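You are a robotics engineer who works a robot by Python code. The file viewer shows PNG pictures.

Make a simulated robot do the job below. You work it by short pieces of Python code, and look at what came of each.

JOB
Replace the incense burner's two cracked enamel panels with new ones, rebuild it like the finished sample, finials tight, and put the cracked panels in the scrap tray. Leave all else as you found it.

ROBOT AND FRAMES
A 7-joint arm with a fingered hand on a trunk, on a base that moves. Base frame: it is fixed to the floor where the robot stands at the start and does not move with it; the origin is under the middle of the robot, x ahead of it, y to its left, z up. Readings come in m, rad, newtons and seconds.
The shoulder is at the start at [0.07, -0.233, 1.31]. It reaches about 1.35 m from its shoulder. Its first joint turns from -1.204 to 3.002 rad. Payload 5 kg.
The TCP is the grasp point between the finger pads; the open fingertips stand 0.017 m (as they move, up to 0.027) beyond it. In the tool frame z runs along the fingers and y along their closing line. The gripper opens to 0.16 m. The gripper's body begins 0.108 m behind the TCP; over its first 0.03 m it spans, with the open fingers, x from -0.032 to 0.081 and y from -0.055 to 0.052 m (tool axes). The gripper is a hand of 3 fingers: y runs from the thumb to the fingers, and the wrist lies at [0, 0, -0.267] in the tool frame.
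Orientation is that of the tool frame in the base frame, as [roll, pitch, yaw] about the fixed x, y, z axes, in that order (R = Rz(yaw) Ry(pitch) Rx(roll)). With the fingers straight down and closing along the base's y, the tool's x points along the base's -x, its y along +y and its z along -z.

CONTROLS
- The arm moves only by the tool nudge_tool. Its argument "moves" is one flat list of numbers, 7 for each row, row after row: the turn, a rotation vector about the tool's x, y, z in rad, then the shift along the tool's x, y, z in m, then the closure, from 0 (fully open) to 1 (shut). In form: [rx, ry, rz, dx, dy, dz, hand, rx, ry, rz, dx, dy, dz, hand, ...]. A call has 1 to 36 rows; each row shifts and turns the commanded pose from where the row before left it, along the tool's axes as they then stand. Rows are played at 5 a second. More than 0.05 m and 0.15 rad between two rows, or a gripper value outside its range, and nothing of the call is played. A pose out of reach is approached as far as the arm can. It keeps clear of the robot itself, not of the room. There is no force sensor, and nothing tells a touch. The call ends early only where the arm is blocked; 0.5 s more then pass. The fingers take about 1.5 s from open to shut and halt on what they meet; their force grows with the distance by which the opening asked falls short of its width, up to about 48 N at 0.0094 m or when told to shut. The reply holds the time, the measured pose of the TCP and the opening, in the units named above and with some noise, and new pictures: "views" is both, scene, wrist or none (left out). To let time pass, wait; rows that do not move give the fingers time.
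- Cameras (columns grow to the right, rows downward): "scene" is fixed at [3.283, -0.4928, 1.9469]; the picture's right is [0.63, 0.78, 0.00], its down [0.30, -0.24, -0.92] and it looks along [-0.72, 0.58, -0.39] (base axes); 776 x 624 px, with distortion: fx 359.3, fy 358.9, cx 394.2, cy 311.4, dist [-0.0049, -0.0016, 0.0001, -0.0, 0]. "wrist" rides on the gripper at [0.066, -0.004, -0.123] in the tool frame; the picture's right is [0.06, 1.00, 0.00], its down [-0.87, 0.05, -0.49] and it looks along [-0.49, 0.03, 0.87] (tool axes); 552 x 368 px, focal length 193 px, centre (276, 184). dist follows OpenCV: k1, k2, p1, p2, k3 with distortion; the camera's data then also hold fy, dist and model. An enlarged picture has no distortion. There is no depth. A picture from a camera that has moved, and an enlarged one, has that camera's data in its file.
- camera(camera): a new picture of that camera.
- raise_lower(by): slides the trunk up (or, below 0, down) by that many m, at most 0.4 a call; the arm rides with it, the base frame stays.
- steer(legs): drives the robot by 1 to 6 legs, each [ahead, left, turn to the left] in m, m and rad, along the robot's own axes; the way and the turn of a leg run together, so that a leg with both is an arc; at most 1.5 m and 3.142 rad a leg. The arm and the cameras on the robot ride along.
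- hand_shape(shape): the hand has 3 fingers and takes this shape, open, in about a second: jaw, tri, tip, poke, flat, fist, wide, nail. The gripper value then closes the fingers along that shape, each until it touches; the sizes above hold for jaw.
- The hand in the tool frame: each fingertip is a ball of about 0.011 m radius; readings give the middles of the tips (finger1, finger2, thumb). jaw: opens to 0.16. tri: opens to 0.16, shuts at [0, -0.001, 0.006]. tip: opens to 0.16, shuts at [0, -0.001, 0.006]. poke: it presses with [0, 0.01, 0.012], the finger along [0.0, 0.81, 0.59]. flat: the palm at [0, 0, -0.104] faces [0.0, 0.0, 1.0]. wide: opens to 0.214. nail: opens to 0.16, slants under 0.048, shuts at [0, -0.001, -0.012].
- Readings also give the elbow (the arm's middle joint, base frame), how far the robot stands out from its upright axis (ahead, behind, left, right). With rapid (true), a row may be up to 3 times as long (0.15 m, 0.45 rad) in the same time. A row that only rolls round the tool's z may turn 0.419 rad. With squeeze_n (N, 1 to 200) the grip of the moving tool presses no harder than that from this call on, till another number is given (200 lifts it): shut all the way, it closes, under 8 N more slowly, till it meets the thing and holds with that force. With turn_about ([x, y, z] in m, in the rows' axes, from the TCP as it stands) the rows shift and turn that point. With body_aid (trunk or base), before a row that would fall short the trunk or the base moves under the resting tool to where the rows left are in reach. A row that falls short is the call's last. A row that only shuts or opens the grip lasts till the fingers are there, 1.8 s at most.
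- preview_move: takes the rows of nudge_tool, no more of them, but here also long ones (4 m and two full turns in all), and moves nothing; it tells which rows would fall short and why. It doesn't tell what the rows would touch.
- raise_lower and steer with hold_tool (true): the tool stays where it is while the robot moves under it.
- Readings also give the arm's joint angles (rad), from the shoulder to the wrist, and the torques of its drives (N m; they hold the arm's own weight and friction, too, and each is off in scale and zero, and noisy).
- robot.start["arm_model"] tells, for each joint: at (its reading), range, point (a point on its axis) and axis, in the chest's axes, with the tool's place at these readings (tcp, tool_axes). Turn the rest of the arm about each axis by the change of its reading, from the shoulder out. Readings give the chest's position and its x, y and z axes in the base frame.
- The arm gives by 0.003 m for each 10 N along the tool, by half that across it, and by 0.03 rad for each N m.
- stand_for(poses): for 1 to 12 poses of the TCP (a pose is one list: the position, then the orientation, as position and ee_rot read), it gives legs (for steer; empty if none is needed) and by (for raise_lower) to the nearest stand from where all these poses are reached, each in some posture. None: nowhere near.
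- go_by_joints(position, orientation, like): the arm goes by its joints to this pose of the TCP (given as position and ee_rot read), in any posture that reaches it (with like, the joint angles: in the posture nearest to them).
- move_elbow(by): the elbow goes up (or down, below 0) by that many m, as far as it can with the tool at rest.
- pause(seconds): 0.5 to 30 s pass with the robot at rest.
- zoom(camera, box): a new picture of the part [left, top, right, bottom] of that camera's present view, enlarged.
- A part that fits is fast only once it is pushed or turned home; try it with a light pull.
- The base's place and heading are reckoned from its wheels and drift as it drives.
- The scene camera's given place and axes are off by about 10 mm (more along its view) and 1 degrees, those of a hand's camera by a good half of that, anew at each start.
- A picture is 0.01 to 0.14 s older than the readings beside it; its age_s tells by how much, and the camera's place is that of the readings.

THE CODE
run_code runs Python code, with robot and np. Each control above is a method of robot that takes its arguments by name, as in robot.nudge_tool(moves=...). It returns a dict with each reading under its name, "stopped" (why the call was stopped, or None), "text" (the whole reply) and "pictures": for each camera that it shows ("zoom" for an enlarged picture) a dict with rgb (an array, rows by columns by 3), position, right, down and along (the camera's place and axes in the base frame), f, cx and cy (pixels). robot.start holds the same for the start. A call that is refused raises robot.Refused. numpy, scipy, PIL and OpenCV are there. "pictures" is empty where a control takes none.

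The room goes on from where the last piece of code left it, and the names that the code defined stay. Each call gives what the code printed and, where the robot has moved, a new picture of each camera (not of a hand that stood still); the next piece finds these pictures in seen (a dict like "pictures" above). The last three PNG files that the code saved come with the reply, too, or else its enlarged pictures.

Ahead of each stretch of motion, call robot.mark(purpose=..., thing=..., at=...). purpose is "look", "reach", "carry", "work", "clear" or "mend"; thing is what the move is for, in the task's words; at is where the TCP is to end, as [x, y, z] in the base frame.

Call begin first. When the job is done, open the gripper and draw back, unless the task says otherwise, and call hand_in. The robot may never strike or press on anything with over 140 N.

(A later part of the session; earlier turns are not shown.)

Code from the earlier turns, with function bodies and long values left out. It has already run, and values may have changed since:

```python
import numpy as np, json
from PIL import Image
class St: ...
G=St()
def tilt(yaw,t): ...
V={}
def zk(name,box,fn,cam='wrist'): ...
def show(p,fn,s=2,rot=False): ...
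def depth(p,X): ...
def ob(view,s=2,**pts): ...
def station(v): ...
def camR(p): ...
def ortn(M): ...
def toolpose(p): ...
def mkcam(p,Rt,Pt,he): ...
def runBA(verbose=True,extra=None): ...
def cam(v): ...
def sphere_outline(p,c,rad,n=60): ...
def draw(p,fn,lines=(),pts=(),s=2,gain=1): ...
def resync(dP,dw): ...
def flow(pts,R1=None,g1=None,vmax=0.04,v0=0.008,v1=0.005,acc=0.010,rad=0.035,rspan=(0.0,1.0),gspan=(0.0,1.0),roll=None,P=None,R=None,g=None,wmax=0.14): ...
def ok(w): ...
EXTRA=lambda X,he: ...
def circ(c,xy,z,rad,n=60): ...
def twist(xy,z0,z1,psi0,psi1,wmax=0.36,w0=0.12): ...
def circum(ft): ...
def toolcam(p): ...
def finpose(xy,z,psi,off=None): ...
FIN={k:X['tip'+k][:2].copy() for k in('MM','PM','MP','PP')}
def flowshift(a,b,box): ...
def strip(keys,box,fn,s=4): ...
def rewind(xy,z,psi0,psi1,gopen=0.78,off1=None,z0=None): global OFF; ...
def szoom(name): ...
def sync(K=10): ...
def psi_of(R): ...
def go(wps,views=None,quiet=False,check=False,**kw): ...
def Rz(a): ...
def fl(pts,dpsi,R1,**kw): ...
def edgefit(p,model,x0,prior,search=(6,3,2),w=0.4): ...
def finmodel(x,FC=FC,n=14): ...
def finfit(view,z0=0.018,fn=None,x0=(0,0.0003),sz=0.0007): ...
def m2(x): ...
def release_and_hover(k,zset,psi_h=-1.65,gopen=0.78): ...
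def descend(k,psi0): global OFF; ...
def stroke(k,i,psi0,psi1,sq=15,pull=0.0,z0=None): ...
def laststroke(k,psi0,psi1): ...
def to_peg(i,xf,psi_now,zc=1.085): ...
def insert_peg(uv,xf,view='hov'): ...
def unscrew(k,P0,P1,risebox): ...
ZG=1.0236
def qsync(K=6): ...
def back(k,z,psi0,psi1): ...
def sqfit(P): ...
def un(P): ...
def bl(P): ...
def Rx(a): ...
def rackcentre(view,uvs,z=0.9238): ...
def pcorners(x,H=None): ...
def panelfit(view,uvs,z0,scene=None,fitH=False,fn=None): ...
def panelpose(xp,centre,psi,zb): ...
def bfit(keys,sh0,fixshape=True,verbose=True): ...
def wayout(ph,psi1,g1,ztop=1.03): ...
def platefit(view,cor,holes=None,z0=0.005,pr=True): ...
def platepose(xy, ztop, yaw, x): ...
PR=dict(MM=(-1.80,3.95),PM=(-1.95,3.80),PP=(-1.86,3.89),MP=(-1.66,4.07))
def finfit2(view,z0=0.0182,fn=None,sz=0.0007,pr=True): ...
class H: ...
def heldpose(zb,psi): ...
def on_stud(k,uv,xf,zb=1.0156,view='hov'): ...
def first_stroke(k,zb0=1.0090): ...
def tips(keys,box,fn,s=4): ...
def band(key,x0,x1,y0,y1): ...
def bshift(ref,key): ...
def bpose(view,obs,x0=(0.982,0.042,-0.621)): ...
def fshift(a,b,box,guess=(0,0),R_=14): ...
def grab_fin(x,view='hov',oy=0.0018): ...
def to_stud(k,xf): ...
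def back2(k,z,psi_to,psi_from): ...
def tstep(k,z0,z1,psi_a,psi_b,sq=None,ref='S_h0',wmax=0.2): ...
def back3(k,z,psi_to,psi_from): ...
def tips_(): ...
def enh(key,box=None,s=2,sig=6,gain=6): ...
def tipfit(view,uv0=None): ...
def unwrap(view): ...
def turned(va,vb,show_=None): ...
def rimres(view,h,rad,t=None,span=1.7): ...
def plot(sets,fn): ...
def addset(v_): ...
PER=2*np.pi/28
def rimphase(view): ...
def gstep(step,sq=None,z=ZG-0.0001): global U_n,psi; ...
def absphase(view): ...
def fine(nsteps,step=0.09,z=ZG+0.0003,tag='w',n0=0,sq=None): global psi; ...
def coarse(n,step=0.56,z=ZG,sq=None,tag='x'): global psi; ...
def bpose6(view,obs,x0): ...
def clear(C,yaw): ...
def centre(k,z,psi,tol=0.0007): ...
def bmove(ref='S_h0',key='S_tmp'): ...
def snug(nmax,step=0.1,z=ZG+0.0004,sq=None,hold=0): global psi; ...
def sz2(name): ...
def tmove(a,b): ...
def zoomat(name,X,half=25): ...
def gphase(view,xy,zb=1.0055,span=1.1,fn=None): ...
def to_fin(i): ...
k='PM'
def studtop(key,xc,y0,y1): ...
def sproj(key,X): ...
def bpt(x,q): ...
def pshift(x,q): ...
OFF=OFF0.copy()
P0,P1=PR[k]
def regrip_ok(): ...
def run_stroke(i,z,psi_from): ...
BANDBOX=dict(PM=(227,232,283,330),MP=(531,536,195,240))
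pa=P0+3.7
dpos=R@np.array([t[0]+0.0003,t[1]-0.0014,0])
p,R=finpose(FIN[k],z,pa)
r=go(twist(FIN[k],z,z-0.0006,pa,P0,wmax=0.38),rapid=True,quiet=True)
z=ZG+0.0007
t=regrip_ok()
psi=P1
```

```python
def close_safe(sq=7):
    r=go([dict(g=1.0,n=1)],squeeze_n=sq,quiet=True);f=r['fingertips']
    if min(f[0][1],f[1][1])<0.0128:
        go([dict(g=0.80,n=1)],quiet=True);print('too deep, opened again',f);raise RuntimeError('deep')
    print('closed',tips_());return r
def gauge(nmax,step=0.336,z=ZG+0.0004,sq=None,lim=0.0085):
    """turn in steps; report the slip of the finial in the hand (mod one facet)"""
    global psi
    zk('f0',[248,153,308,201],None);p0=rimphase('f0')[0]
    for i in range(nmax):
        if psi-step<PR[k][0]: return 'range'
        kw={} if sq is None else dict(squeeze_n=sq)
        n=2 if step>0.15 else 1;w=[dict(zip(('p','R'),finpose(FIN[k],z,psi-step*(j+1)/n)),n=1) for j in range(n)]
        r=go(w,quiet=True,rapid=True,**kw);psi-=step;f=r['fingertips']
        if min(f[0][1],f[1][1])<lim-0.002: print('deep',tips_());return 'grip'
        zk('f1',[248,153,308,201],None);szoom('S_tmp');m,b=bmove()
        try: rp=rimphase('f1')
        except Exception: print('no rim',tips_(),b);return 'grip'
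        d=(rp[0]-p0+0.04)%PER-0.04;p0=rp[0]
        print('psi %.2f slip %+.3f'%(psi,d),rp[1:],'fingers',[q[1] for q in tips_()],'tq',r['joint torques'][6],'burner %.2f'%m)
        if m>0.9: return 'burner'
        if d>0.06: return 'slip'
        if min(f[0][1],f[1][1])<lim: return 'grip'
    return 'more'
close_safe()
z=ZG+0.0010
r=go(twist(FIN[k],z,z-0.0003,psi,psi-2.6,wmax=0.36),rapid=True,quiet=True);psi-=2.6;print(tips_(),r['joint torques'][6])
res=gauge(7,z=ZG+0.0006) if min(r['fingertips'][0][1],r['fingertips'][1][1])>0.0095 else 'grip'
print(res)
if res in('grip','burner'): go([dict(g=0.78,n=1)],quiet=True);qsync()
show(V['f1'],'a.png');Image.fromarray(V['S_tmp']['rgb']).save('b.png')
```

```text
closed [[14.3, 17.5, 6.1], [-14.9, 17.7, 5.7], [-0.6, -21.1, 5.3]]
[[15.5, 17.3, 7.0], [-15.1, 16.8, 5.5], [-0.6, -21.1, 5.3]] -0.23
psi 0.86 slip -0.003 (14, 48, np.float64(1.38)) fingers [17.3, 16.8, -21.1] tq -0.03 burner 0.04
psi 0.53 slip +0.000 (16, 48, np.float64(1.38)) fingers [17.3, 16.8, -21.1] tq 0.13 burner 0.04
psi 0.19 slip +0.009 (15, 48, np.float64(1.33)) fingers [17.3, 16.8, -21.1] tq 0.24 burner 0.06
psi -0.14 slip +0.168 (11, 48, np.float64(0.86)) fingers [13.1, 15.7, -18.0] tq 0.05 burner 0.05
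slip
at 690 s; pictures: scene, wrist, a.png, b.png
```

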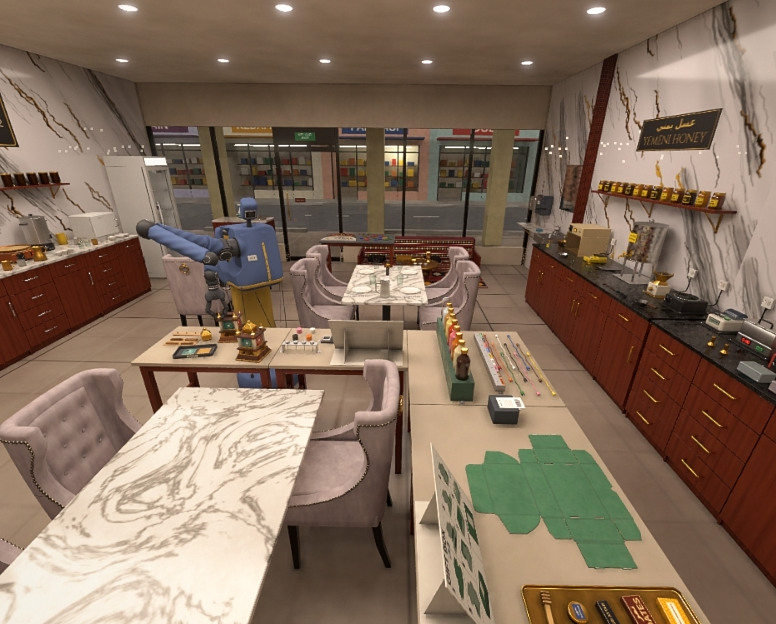

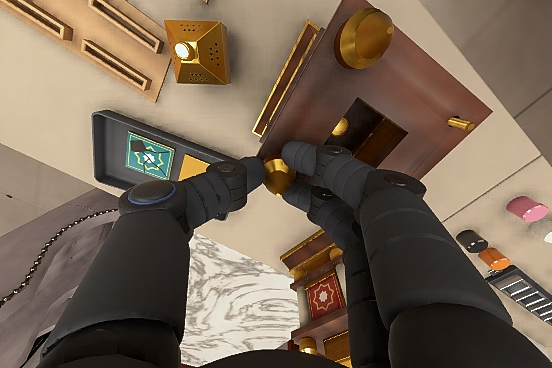

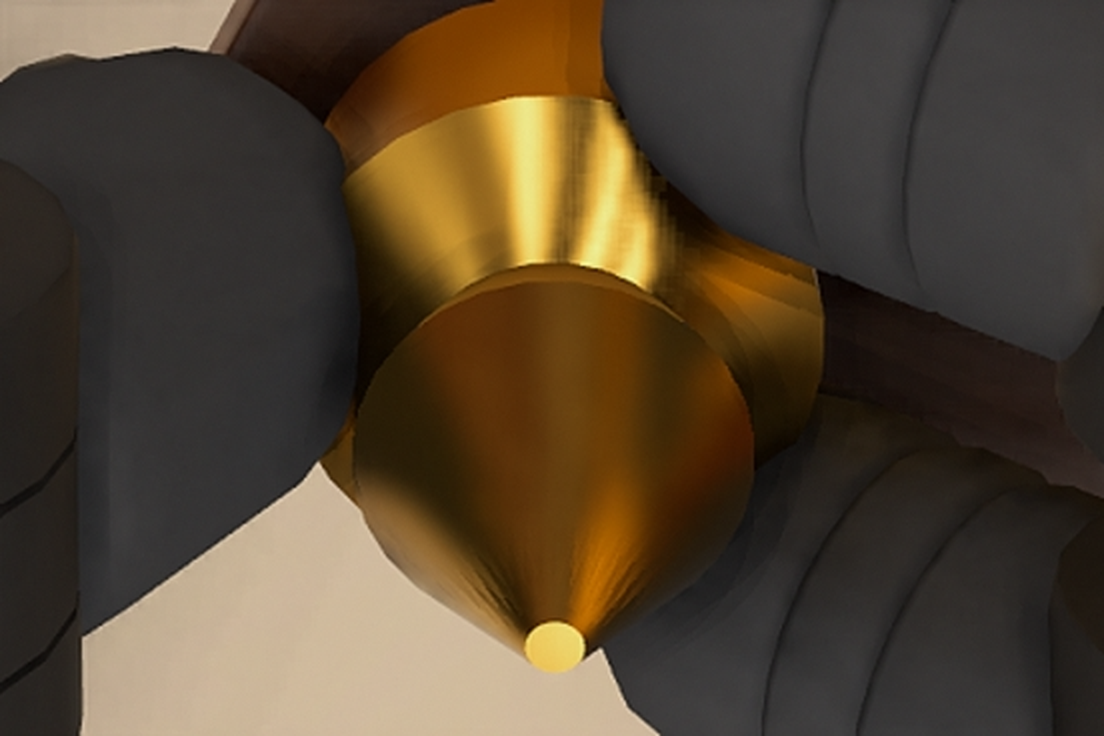

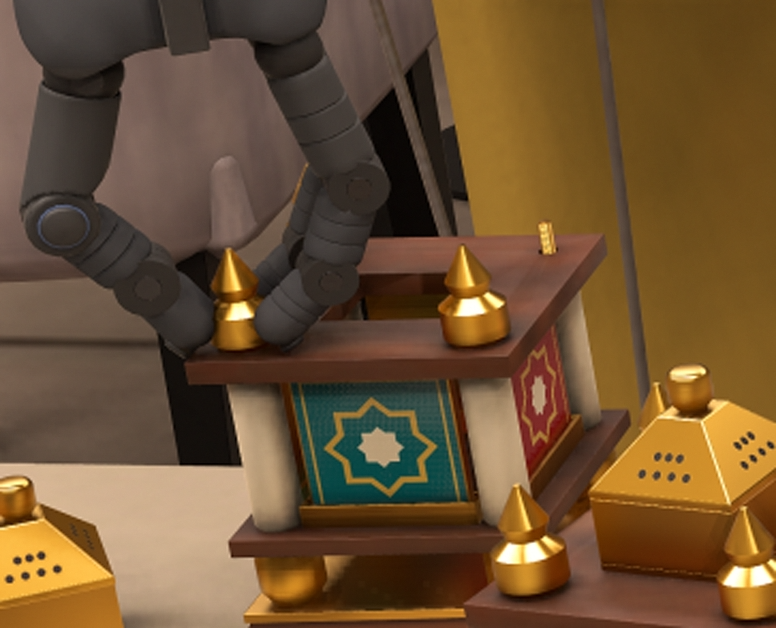

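```python
def snug(plan,step=0.1,z=ZG+0.0006):
    """short steps with the squeezes in plan; stop when the finial stands, the burner follows or the grip gets deep"""
    global psi
    zk('f0',[248,153,308,201],None);a0=absphase('f0')[0];tot=0;stuck=0;log=[]
    for sq in plan:
        if psi-step<PR[k][0]: return 'range'
        p,R=finpose(FIN[k],z,psi-step);psi-=step;r=go([dict(p=p,R=R,n=1)],quiet=True,squeeze_n=sq);f=r['fingertips']
        zk('f1',[248,153,308,201],None);szoom('S_tmp')
        deep=min(f[0][1],f[1][1])<0.0085
        if deep: go([dict(g=0.78,n=1)],quiet=True)
        m,b=bmove()
        try: a,rp=absphase('f1')
        except Exception: print('no rim',f,b);return 'grip'
        d=(a-a0+0.16)%PER-0.16;a0=a;tot+=d
        print('sq',sq,'psi %.2f finial %+.3f sum %+.3f'%(psi,d,tot),rp[1:],'fingers',[round(q[1]*1000,1) for q in f],'tq',r['joint torques'][6],'burner %.2f'%m)
        if deep: return 'grip'
        stuck=stuck+1 if (d>-0.03 and sq>=14) else 0
        if m>0.9: return 'burner'
        if stuck>=2: return 'stuck'
    return 'more'
res=snug([14,14,18,18,18,18]);print(res)
if res!='more' and G.g>0.9: go([dict(g=0.78,n=1)],quiet=True)
print(qsync(),tips_())
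zk('f2',[248,153,308,201],None);print('last gripped',absphase('f1'),'now',absphase('f2'))
szoom('S_tmp');print(band('S_tmp',*BANDBOX[k]),bshift('S_q0','S_tmp'))
show(V['f2'],'a.png');Image.fromarray(V['S_tmp']['rgb']).save('b.png')
```

```text
sq 14 psi -0.24 finial -0.091 sum -0.091 (8, 43, np.float64(0.58)) fingers [11.5, 15.7, -16.6] tq 0.17 burner 0.05
sq 14 psi -0.34 finial -0.103 sum -0.194 (10, 42, np.float64(0.55)) fingers [11.5, 15.7, -16.6] tq 0.3 burner 0.06
sq 18 psi -0.44 finial -0.101 sum -0.295 (12, 42, np.float64(0.58)) fingers [11.5, 15.7, -16.6] tq 0.03 burner 0.06
sq 18 psi -0.54 finial -0.090 sum -0.385 (14, 52, np.float64(0.79)) fingers [11.5, 15.7, -16.6] tq 0.29 burner 0.06
sq 18 psi -0.64 finial -0.107 sum -0.492 (14, 46, np.float64(0.78)) fingers [11.5, 15.7, -16.6] tq -0.09 burner 0.08
sq 18 psi -0.74 finial -0.086 sum -0.578 (9, 42, np.float64(0.42)) fingers [11.5, 13.9, -16.6] tq 0.06 burner 0.09
more
[-0.9 -0.4  0.3] [[15.1, 11.5, 4.9], [-15.4, 13.9, 6.4], [0.2, -16.6, 4.2]]
last gripped (np.float64(0.14561978395308972), (np.float64(0.216), 9, 42, np.float64(0.42))) now (np.float64(0.14561978395308972), (np.float64(0.216), 9, 42, np.float64(0.42)))
[302.9  316.29] [(-0.07, -0.18), (-0.04, -0.2), (0.22, 0.12)]
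at 693 s; pictures: scene, wrist, a.png, b.png
```

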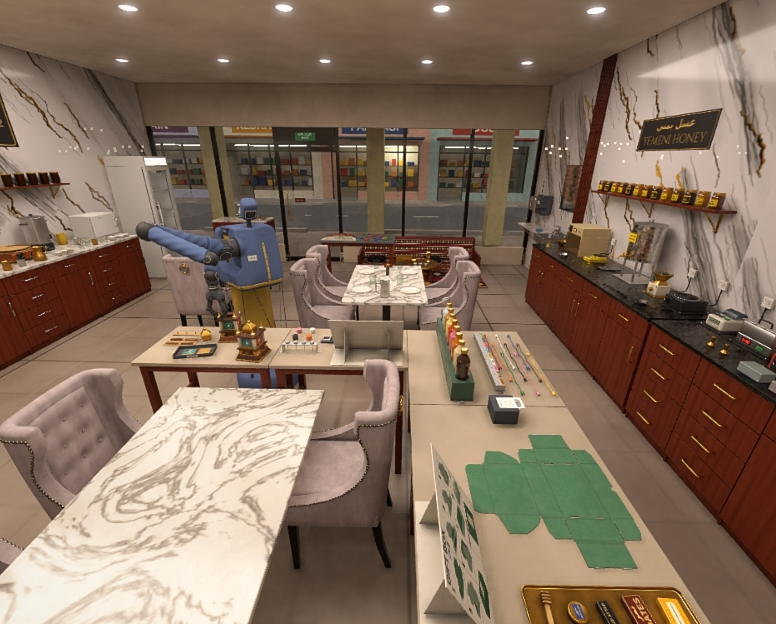

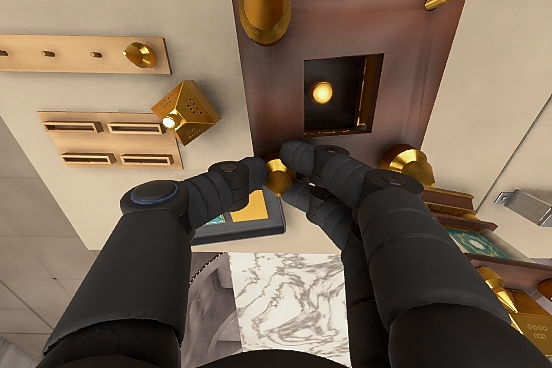

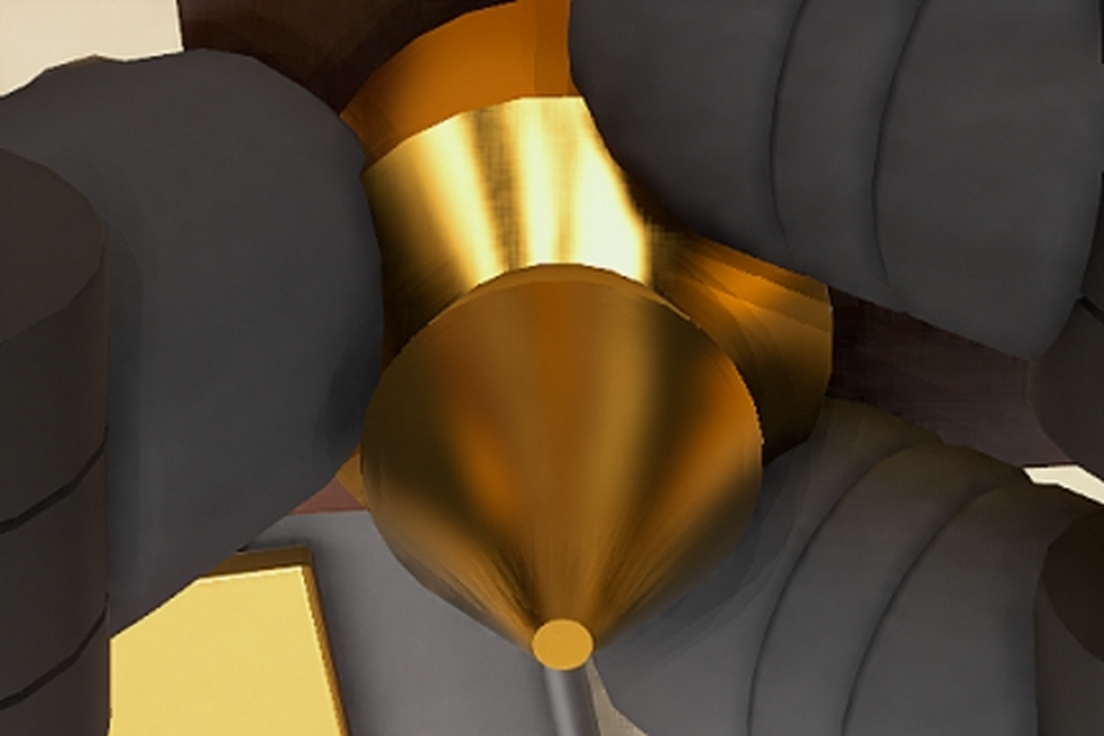

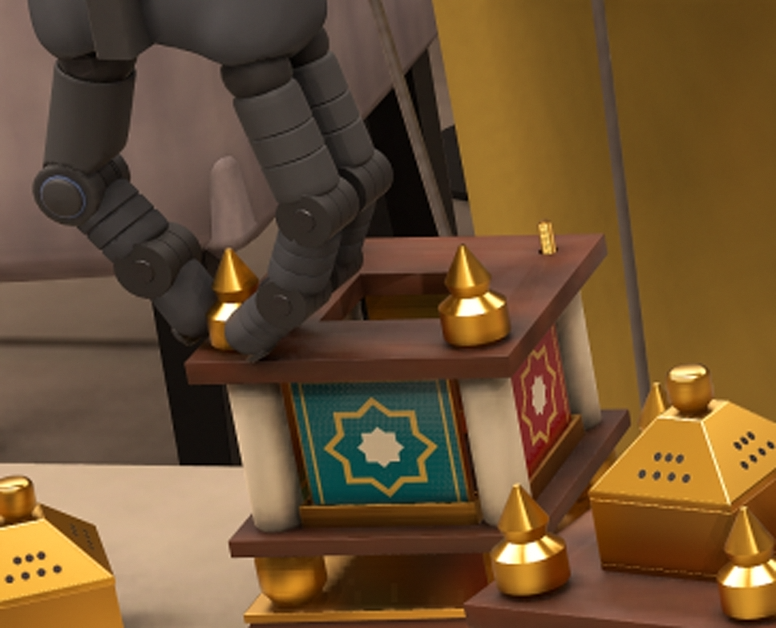

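```python
res=snug([18]*11);print(res)
if res!='more' and G.g>0.9: go([dict(g=0.78,n=1)],quiet=True)
print(qsync(),tips_())
zk('f2',[248,153,308,201],None);print('last gripped',absphase('f1'),'now',absphase('f2'))
szoom('S_tmp');print(band('S_tmp',*BANDBOX[k]),bshift('S_q0','S_tmp'))
show(V['f2'],'a.png');Image.fromarray(V['S_tmp']['rgb']).save('b.png')
```

```text
sq 18 psi -0.84 finial -0.101 sum -0.101 (17, 52, np.float64(0.82)) fingers [11.5, 13.8, -16.6] tq 0.21 burner 0.09
sq 18 psi -0.94 finial -0.107 sum -0.207 (14, 45, np.float64(0.46)) fingers [11.5, 13.8, -16.6] tq 0.1 burner 0.09
sq 18 psi -1.04 finial -0.099 sum -0.306 (12, 46, np.float64(0.48)) fingers [11.5, 13.8, -16.6] tq 0.02 burner 0.13
sq 18 psi -1.14 finial -0.091 sum -0.397 (13, 47, np.float64(0.26)) fingers [11.5, 13.8, -16.6] tq 0.13 burner 0.12
sq 18 psi -1.24 finial -0.097 sum -0.494 (16, 51, np.float64(0.82)) fingers [11.5, 13.8, -16.6] tq 0.17 burner 0.11
sq 18 psi -1.34 finial -0.109 sum -0.604 (17, 47, np.float64(0.51)) fingers [11.5, 13.8, -16.3] tq -0.03 burner 0.11
sq 18 psi -1.44 finial -0.103 sum -0.707 (16, 52, np.float64(0.58)) fingers [11.5, 13.8, -16.6] tq 0.16 burner 0.11
sq 18 psi -1.54 finial -0.099 sum -0.806 (12, 46, np.float64(0.84)) fingers [11.5, 13.8, -16.6] tq 0.14 burner 0.11
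sq 18 psi -1.64 finial -0.086 sum -0.892 (13, 45, np.float64(0.8)) fingers [11.5, 13.8, -16.6] tq 0.12 burner 0.11
sq 18 psi -1.74 finial -0.106 sum -0.998 (13, 47, np.float64(0.79)) fingers [11.5, 15.0, -16.6] tq 0.01 burner 0.11
sq 18 psi -1.84 finial -0.090 sum -1.088 (15, 50, np.float64(0.82)) fingers [11.5, 15.0, -16.6] tq -0.02 burner 0.11
more
[-0.2  0.1  0.1] [[15.1, 11.5, 4.9], [-15.7, 15.0, 5.6], [0.3, -16.6, 3.8]]
last gripped (np.float64(0.17641177361037141), (np.float64(0.222), 15, 50, np.float64(0.82))) now (np.float64(0.17341177361037152), (np.float64(0.219), 15, 50, np.float64(0.81)))
[303.06 320.23] [(-0.02, -0.17), (-0.02, -0.18), (0.25, 0.16)]
at 698 s; pictures: scene, wrist, a.png, b.png
```

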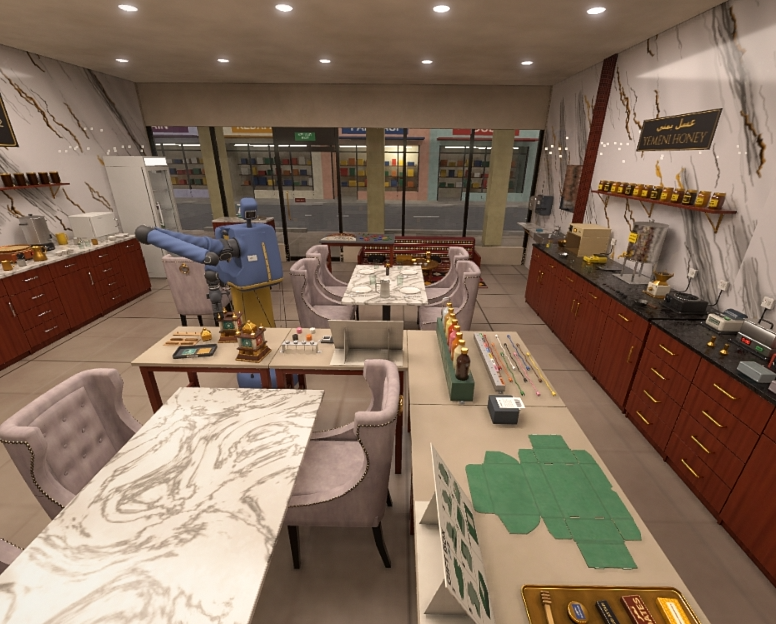

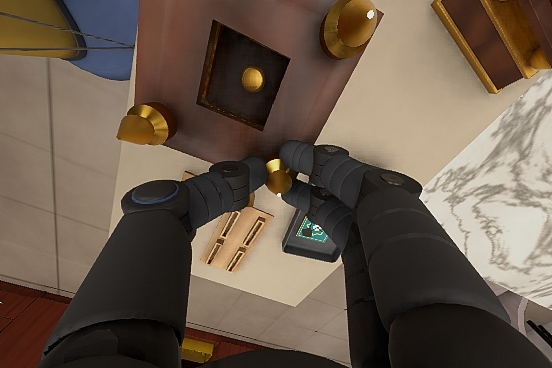

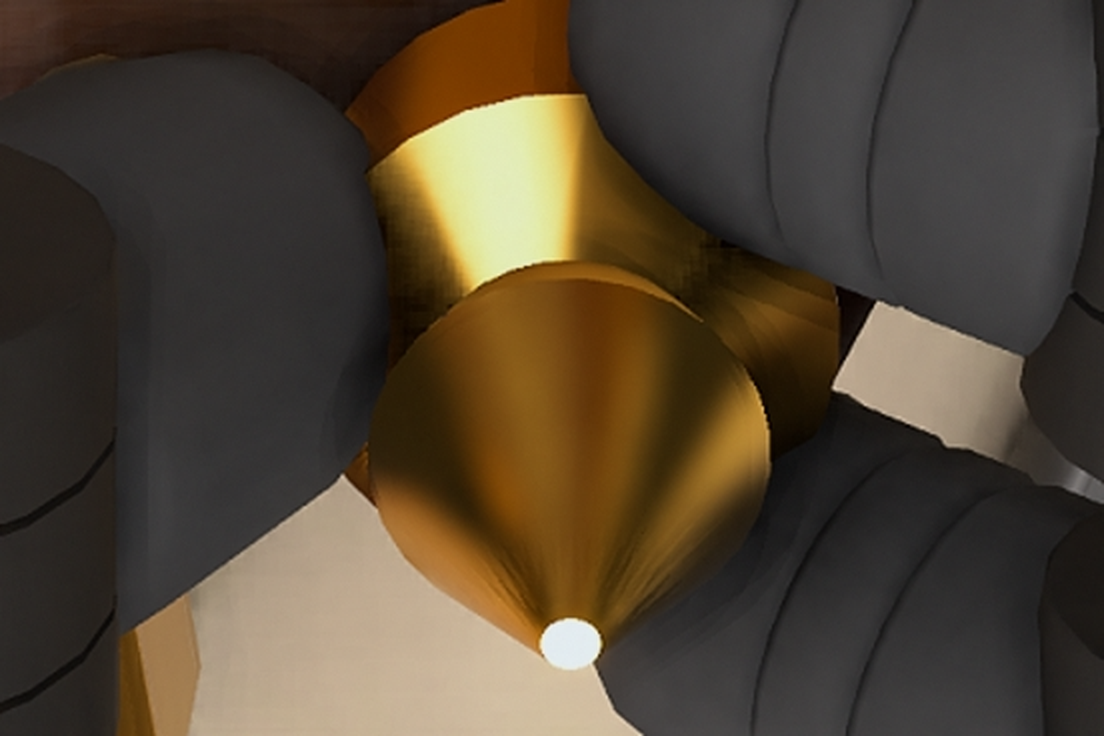

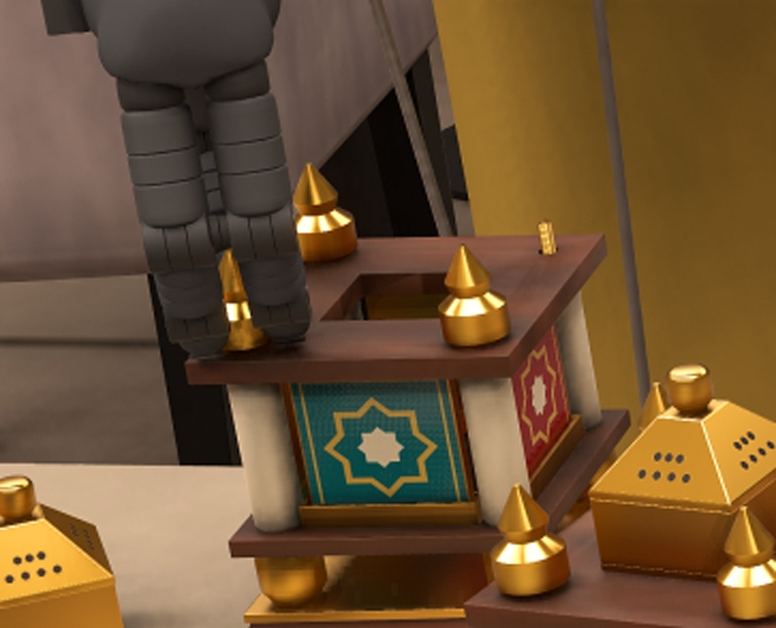

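```python
def recentre(z,want=(-0.0002,0.0019),tol=0.0006):
    global OFF
    for it in range(2):
        zk('c0',[248,153,308,201],None);t=tipfit('c0');d=t[:2]-np.array(want);print('  tip in tool',(t[:2]*1000).round(1))
        if np.abs(d).max()<tol or it==1: break
        qsync();go([dict(p=G.P+G.R@np.array([d[0],d[1],0]),n=1)],quiet=True)
    qsync()
    # turn about the point where the finial now is
    OFF=np.array([t[0],t[1],0]);ax=(G.P+G.R@OFF)[:2];print('  axis vs FIN',((ax-FIN[k])*1000).round(1));return t,ax
z=ZG+0.0006
a_before=absphase('f2')[0]
back2(k,z,0.7,psi);psi=0.7
t,ax=recentre(z)
print('phase before release',round(a_before,3),'after',absphase('c0'))
szoom('S_h0');print(band('S_h0',*BANDBOX[k]),bshift('S_q0','S_h0'));Image.fromarray(V['S_h0']['rgb']).save('a.png')
```

```text
tip in tool [-0.2  0.3]
  tip in tool [0.2 2. ]
  axis vs FIN [-0.1 -0.9]
phase before release 0.173 after (np.float64(0.17490527915733944), (np.float64(0.147), 26, 51, np.float64(1.95)))
[303.24 320.77] [(-0.05, -0.16), (0.04, -0.18), (0.23, 0.18)]
at 702 s; pictures: scene, wrist, a.png
```

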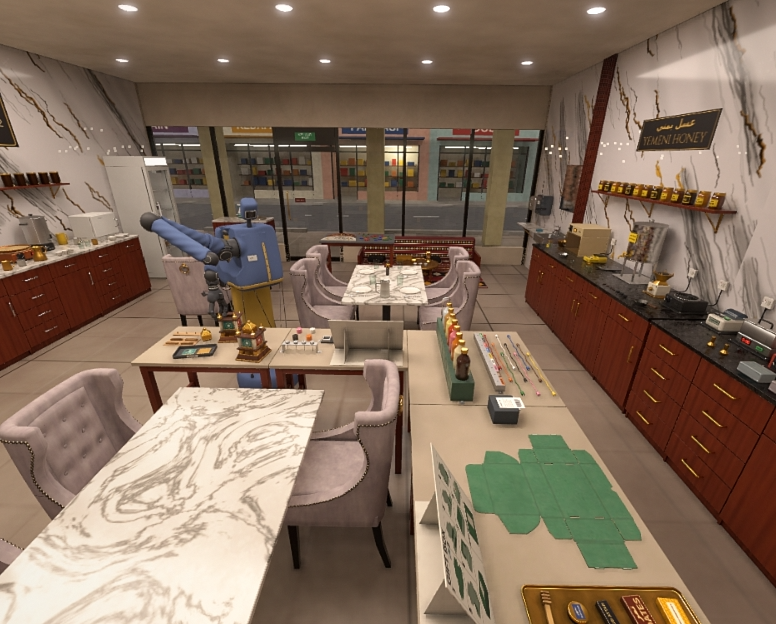

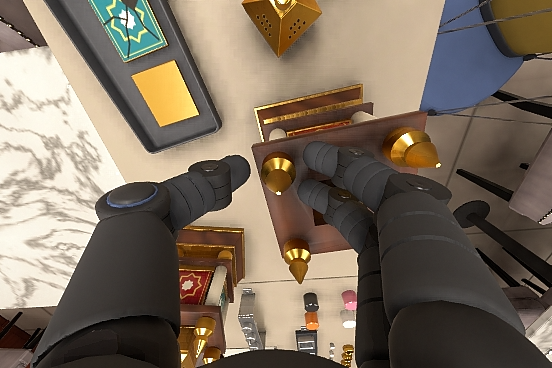

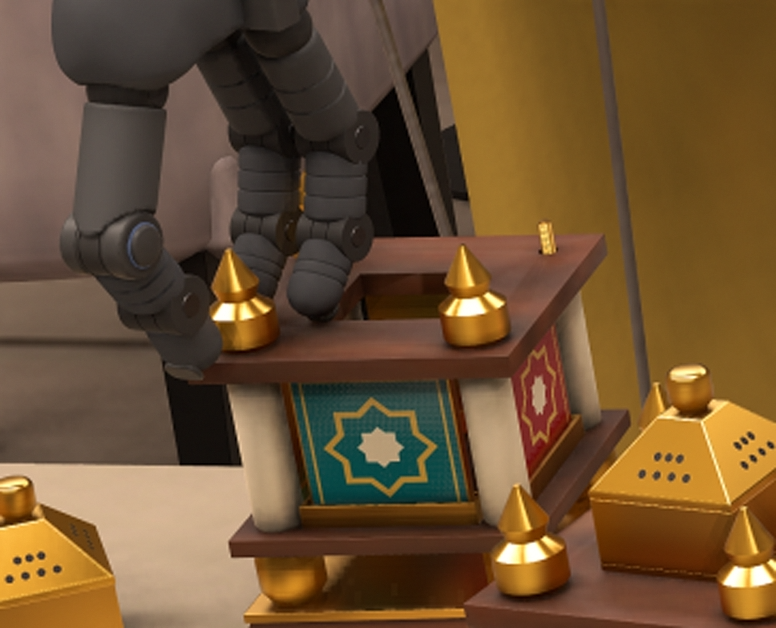

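```python
FIN_keep=FIN[k].copy();FIN[k]=(ax+FIN_keep)/2*0+ax
close_safe()
res=snug([7,7,12,14,14,14,14,14,14,14,14,14]);print(res)
if res!='more' and G.g>0.9: go([dict(g=0.78,n=1)],quiet=True)
print(qsync(),tips_())
zk('f2',[248,153,308,201],None);print('last gripped',absphase('f1'),'now',absphase('f2'))
szoom('S_tmp');print(band('S_tmp',*BANDBOX[k]),bshift('S_q0','S_tmp'))
show(V['f2'],'a.png');Image.fromarray(V['S_tmp']['rgb']).save('b.png')
```

```text
closed [[15.3, 16.0, 6.6], [-14.8, 16.8, 6.6], [-0.1, -19.7, 5.3]]
sq 7 psi 0.60 finial -0.031 sum -0.031 (13, 47, np.float64(1.11)) fingers [12.7, 16.2, -19.4] tq -0.09 burner 0.05
sq 7 psi 0.50 finial -0.094 sum -0.125 (13, 48, np.float64(1.08)) fingers [12.7, 16.2, -17.7] tq 0.08 burner 0.05
sq 12 psi 0.40 finial -0.104 sum -0.228 (13, 48, np.float64(1.02)) fingers [12.7, 15.2, -17.7] tq 0.14 burner 0.05
sq 14 psi 0.30 finial -0.082 sum -0.311 (12, 49, np.float64(0.99)) fingers [13.5, 15.2, -17.0] tq 0.08 burner 0.04
sq 14 psi 0.20 finial -0.088 sum -0.399 (11, 49, np.float64(0.94)) fingers [13.5, 13.7, -18.1] tq 0.19 burner 0.16
sq 14 psi 0.10 finial -0.097 sum -0.496 (11, 50, np.float64(0.93)) fingers [13.5, 13.7, -17.2] tq 0.05 burner 0.14
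sq 14 psi 0.00 finial -0.088 sum -0.584 (12, 48, np.float64(0.94)) fingers [13.5, 13.7, -17.2] tq 0.11 burner 0.14
sq 14 psi -0.10 finial -0.095 sum -0.679 (15, 48, np.float64(0.95)) fingers [13.5, 13.7, -17.2] tq 0.04 burner 0.14
sq 14 psi -0.20 finial -0.101 sum -0.780 (12, 48, np.float64(0.92)) fingers [13.5, 13.7, -17.2] tq 0.12 burner 0.15
sq 14 psi -0.30 finial -0.078 sum -0.858 (12, 48, np.float64(0.92)) fingers [13.5, 13.7, -17.2] tq 0.06 burner 0.16
sq 14 psi -0.40 finial -0.092 sum -0.950 (9, 45, np.float64(0.92)) fingers [12.1, 13.7, -17.2] tq 0.31 burner 0.16
sq 14 psi -0.50 finial -0.092 sum -1.042 (11, 43, np.float64(0.65)) fingers [12.6, 13.7, -17.2] tq 0.26 burner 0.17
more
[0.2 0.2 0.1] [[14.8, 12.6, 6.2], [-15.0, 13.7, 5.6], [-0.2, -17.2, 4.1]]
last gripped (np.float64(0.18812747165308535), (np.float64(0.012), 11, 43, np.float64(0.65))) now (np.float64(0.18812747165308535), (np.float64(0.012), 11, 44, np.float64(0.66)))
[303.92 321.27] [(-0.03, -0.11), (0.15, -0.28), (0.29, 0.2)]
at 710 s; pictures: scene, wrist, a.png, b.png
```

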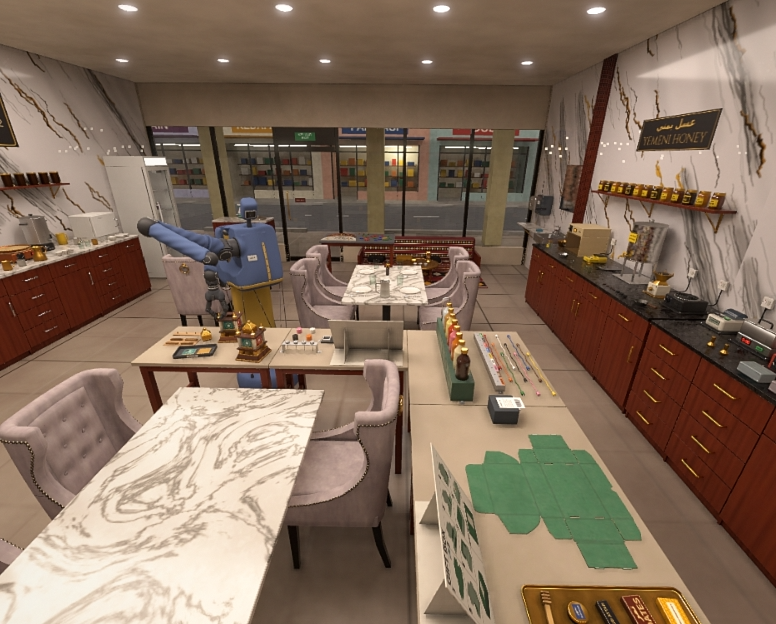

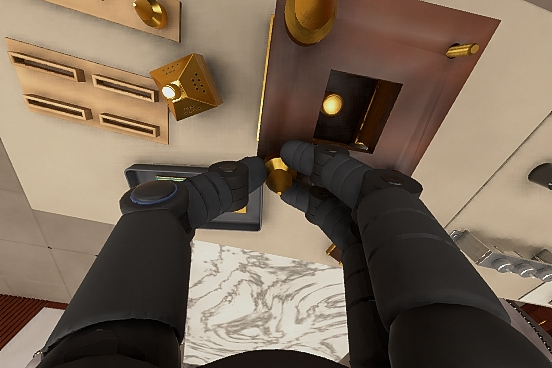

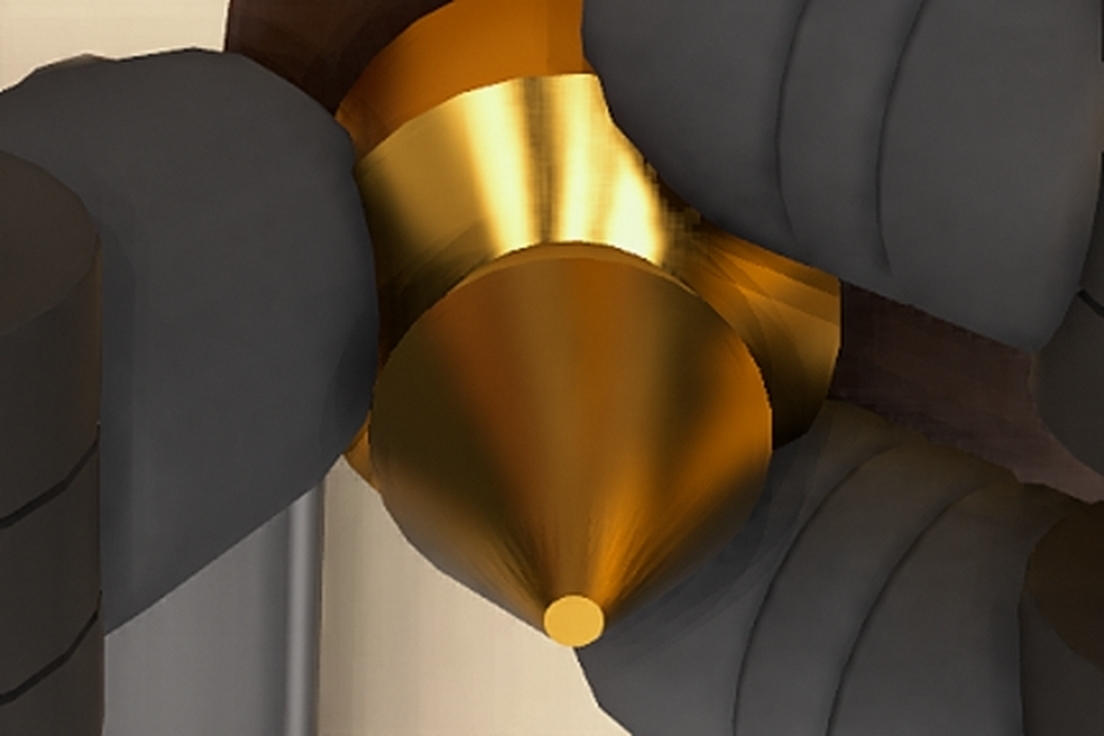

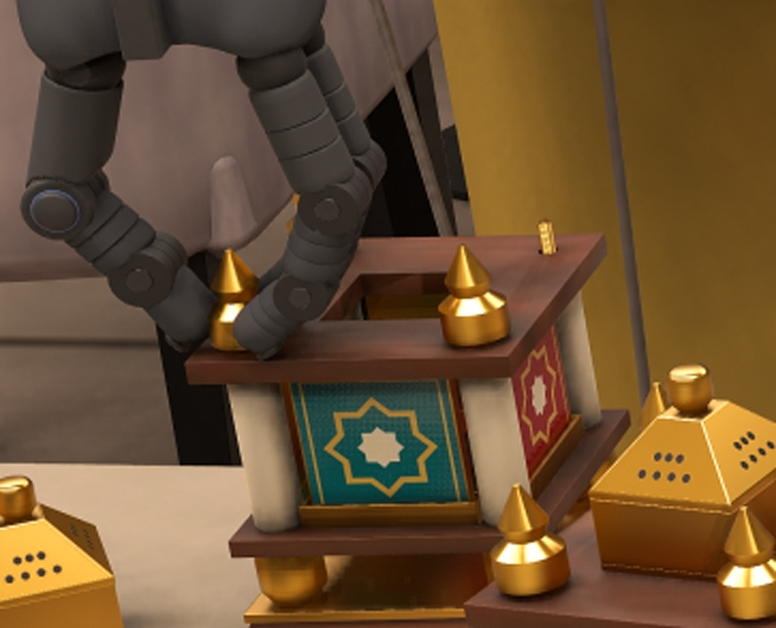

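```python
res=snug([14]*14);print(res)
if res!='more' and G.g>0.9: go([dict(g=0.78,n=1)],quiet=True)
print(qsync(),tips_())
zk('f2',[248,153,308,201],None);print('last gripped',absphase('f1'),'now',absphase('f2'))
szoom('S_tmp');print(band('S_tmp',*BANDBOX[k]),bshift('S_q0','S_tmp'))
show(V['f2'],'a.png');Image.fromarray(V['S_tmp']['rgb']).save('b.png')
```

```text
sq 14 psi -0.60 finial -0.087 sum -0.087 (13, 48, np.float64(0.58)) fingers [12.6, 13.7, -17.2] tq 0.0 burner 0.16
sq 14 psi -0.70 finial -0.097 sum -0.184 (13, 47, np.float64(0.87)) fingers [12.6, 13.7, -17.2] tq 0.12 burner 0.17
sq 14 psi -0.80 finial -0.070 sum -0.254 (11, 48, np.float64(0.46)) fingers [12.6, 13.7, -17.2] tq 0.15 burner 0.16
sq 14 psi -0.90 finial -0.097 sum -0.350 (10, 42, np.float64(0.42)) fingers [12.7, 13.7, -17.2] tq 0.16 burner 0.17
sq 14 psi -1.00 finial -0.086 sum -0.436 (15, 41, np.float64(0.48)) fingers [12.7, 13.7, -17.2] tq 0.07 burner 0.16
sq 14 psi -1.10 finial -0.081 sum -0.517 (14, 48, np.float64(0.46)) fingers [12.7, 13.7, -17.2] tq 0.27 burner 0.15
sq 14 psi -1.20 finial -0.104 sum -0.622 (12, 54, np.float64(0.36)) fingers [12.7, 13.7, -17.2] tq 0.3 burner 0.16
sq 14 psi -1.30 finial -0.078 sum -0.699 (15, 46, np.float64(0.42)) fingers [12.7, 13.7, -17.2] tq 0.29 burner 0.15
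sq 14 psi -1.40 finial -0.043 sum -0.742 (13, 48, np.float64(0.67)) fingers [12.7, 15.1, -17.2] tq 0.29 burner 0.15
sq 14 psi -1.50 finial +0.007 sum -0.735 (12, 48, np.float64(0.53)) fingers [9.8, 15.1, -17.2] tq 0.15 burner 0.14
sq 14 psi -1.60 finial -0.007 sum -0.742 (14, 51, np.float64(0.64)) fingers [9.8, 15.3, -17.2] tq 0.24 burner 0.15
stuck
[ 0. -0.  0.] [[15.2, 29.1, 6.0], [-14.7, 28.5, 6.0], [1.5, -29.4, 5.0]]
last gripped (np.float64(0.11943688264601304), (np.float64(0.138), 14, 51, np.float64(0.64))) now (np.float64(0.12491734459201864), (np.float64(0.153), 19, 50, np.float64(1.62)))
[300.62 318.01] [(-0.06, -0.05), (0.11, -0.25), (0.27, 0.18)]
at 717 s; pictures: scene, wrist, a.png, b.png
```

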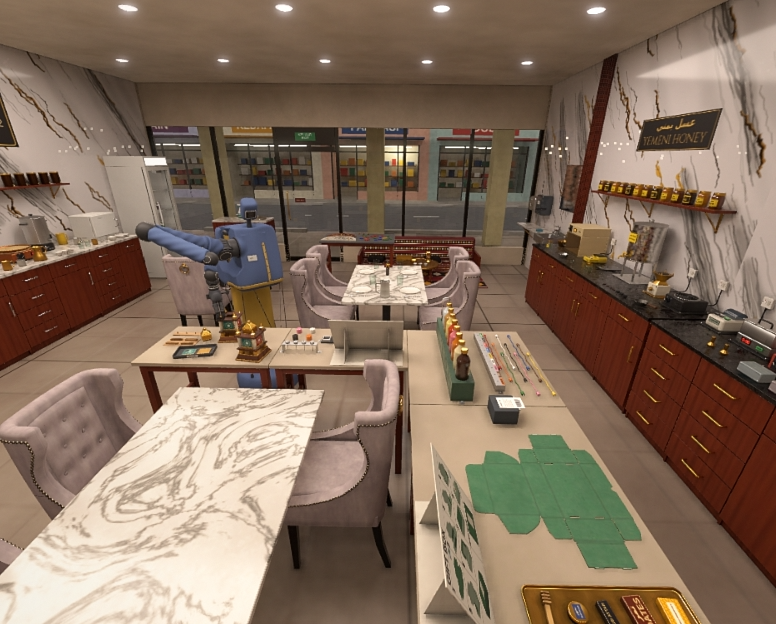

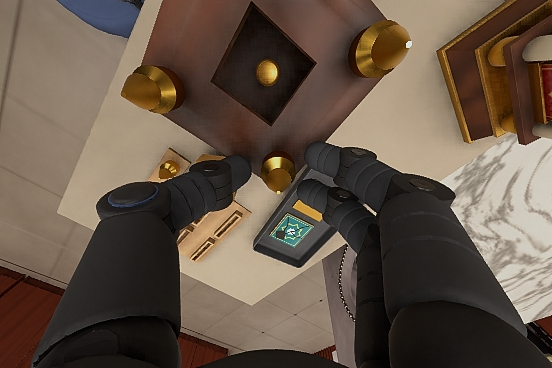

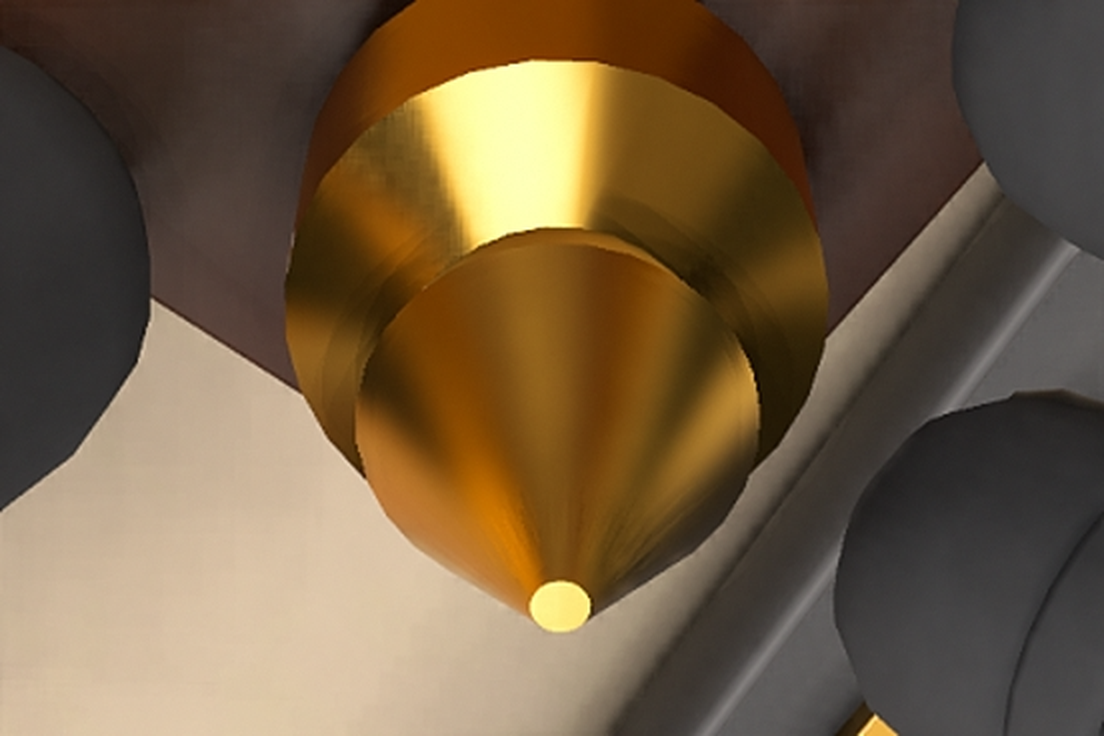

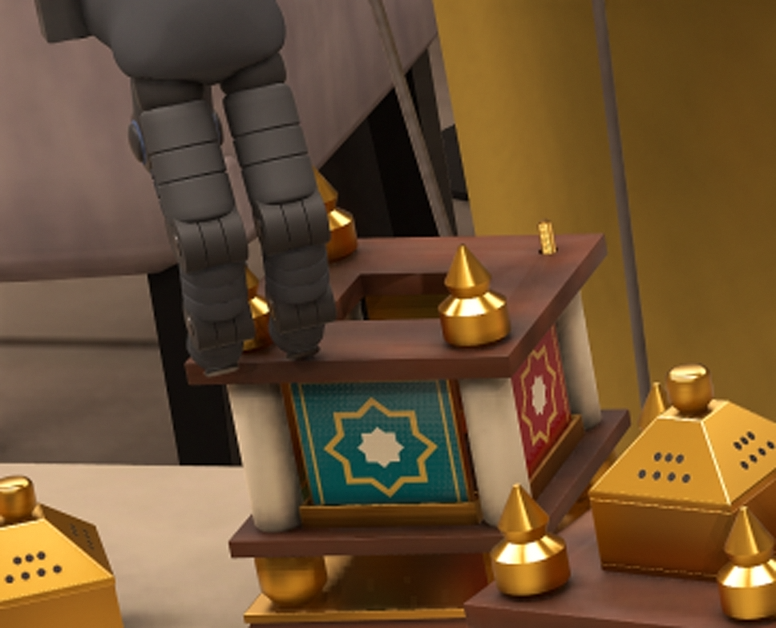

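```python
FIN[k]=(FIN_keep+FIN[k])/2;OFF=np.array([-0.0002,0.0019,0])
w=twist(FIN[k],z,z,psi,-0.6,wmax=0.35,w0=0.2);go(w,rapid=True,quiet=True,check=True);psi=-0.6
t,ax=recentre(z);FIN_keep=FIN[k].copy();FIN[k]=ax
a_0=absphase('c0')[0];szoom('S_h0');print(band('S_h0',*BANDBOX[k]))
close_safe()
res=snug([14,22,22,22,22,22,22]);print(res)
if G.g>0.9: go([dict(g=0.78,n=1)],quiet=True)
print(qsync(),tips_())
zk('f2',[248,153,308,201],None);print('before',round(a_0,3),'last gripped',absphase('f1'),'now',absphase('f2'))
szoom('S_tmp');print(band('S_tmp',*BANDBOX[k]),bshift('S_q0','S_tmp'))
show(V['f2'],'a.png');Image.fromarray(V['S_tmp']['rgb']).save('b.png')
```

```text
tip in tool [-0.2  1.5]
  axis vs FIN [-0.3 -0. ]
[303.88 321.57]
closed [[14.9, 16.2, 6.1], [-15.0, 18.7, 7.5], [-0.5, -23.6, 4.7]]
sq 14 psi -0.70 finial +0.005 sum +0.005 (12, 47, np.float64(0.54)) fingers [13.6, 17.4, -19.2] tq 0.16 burner 0.06
sq 22 psi -0.80 finial -0.008 sum -0.004 (17, 54, np.float64(0.78)) fingers [12.7, 14.4, -17.4] tq 0.35 burner 0.06
stuck
[ 0.  -0.5 -0.1] [[14.7, 27.4, 6.4], [-15.2, 28.1, 6.3], [0.6, -29.0, 5.2]]
before 0.127 last gripped (np.float64(0.12041131083235279), (np.float64(0.018), 17, 54, np.float64(0.78))) now (np.float64(0.12776163621584435), (np.float64(0.027), 13, 51, np.float64(1.29)))
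[303.85 321.58] [(-0.06, -0.03), (0.13, -0.24), (0.3, 0.29)]
at 722 s; pictures: scene, wrist, a.png, b.png
```

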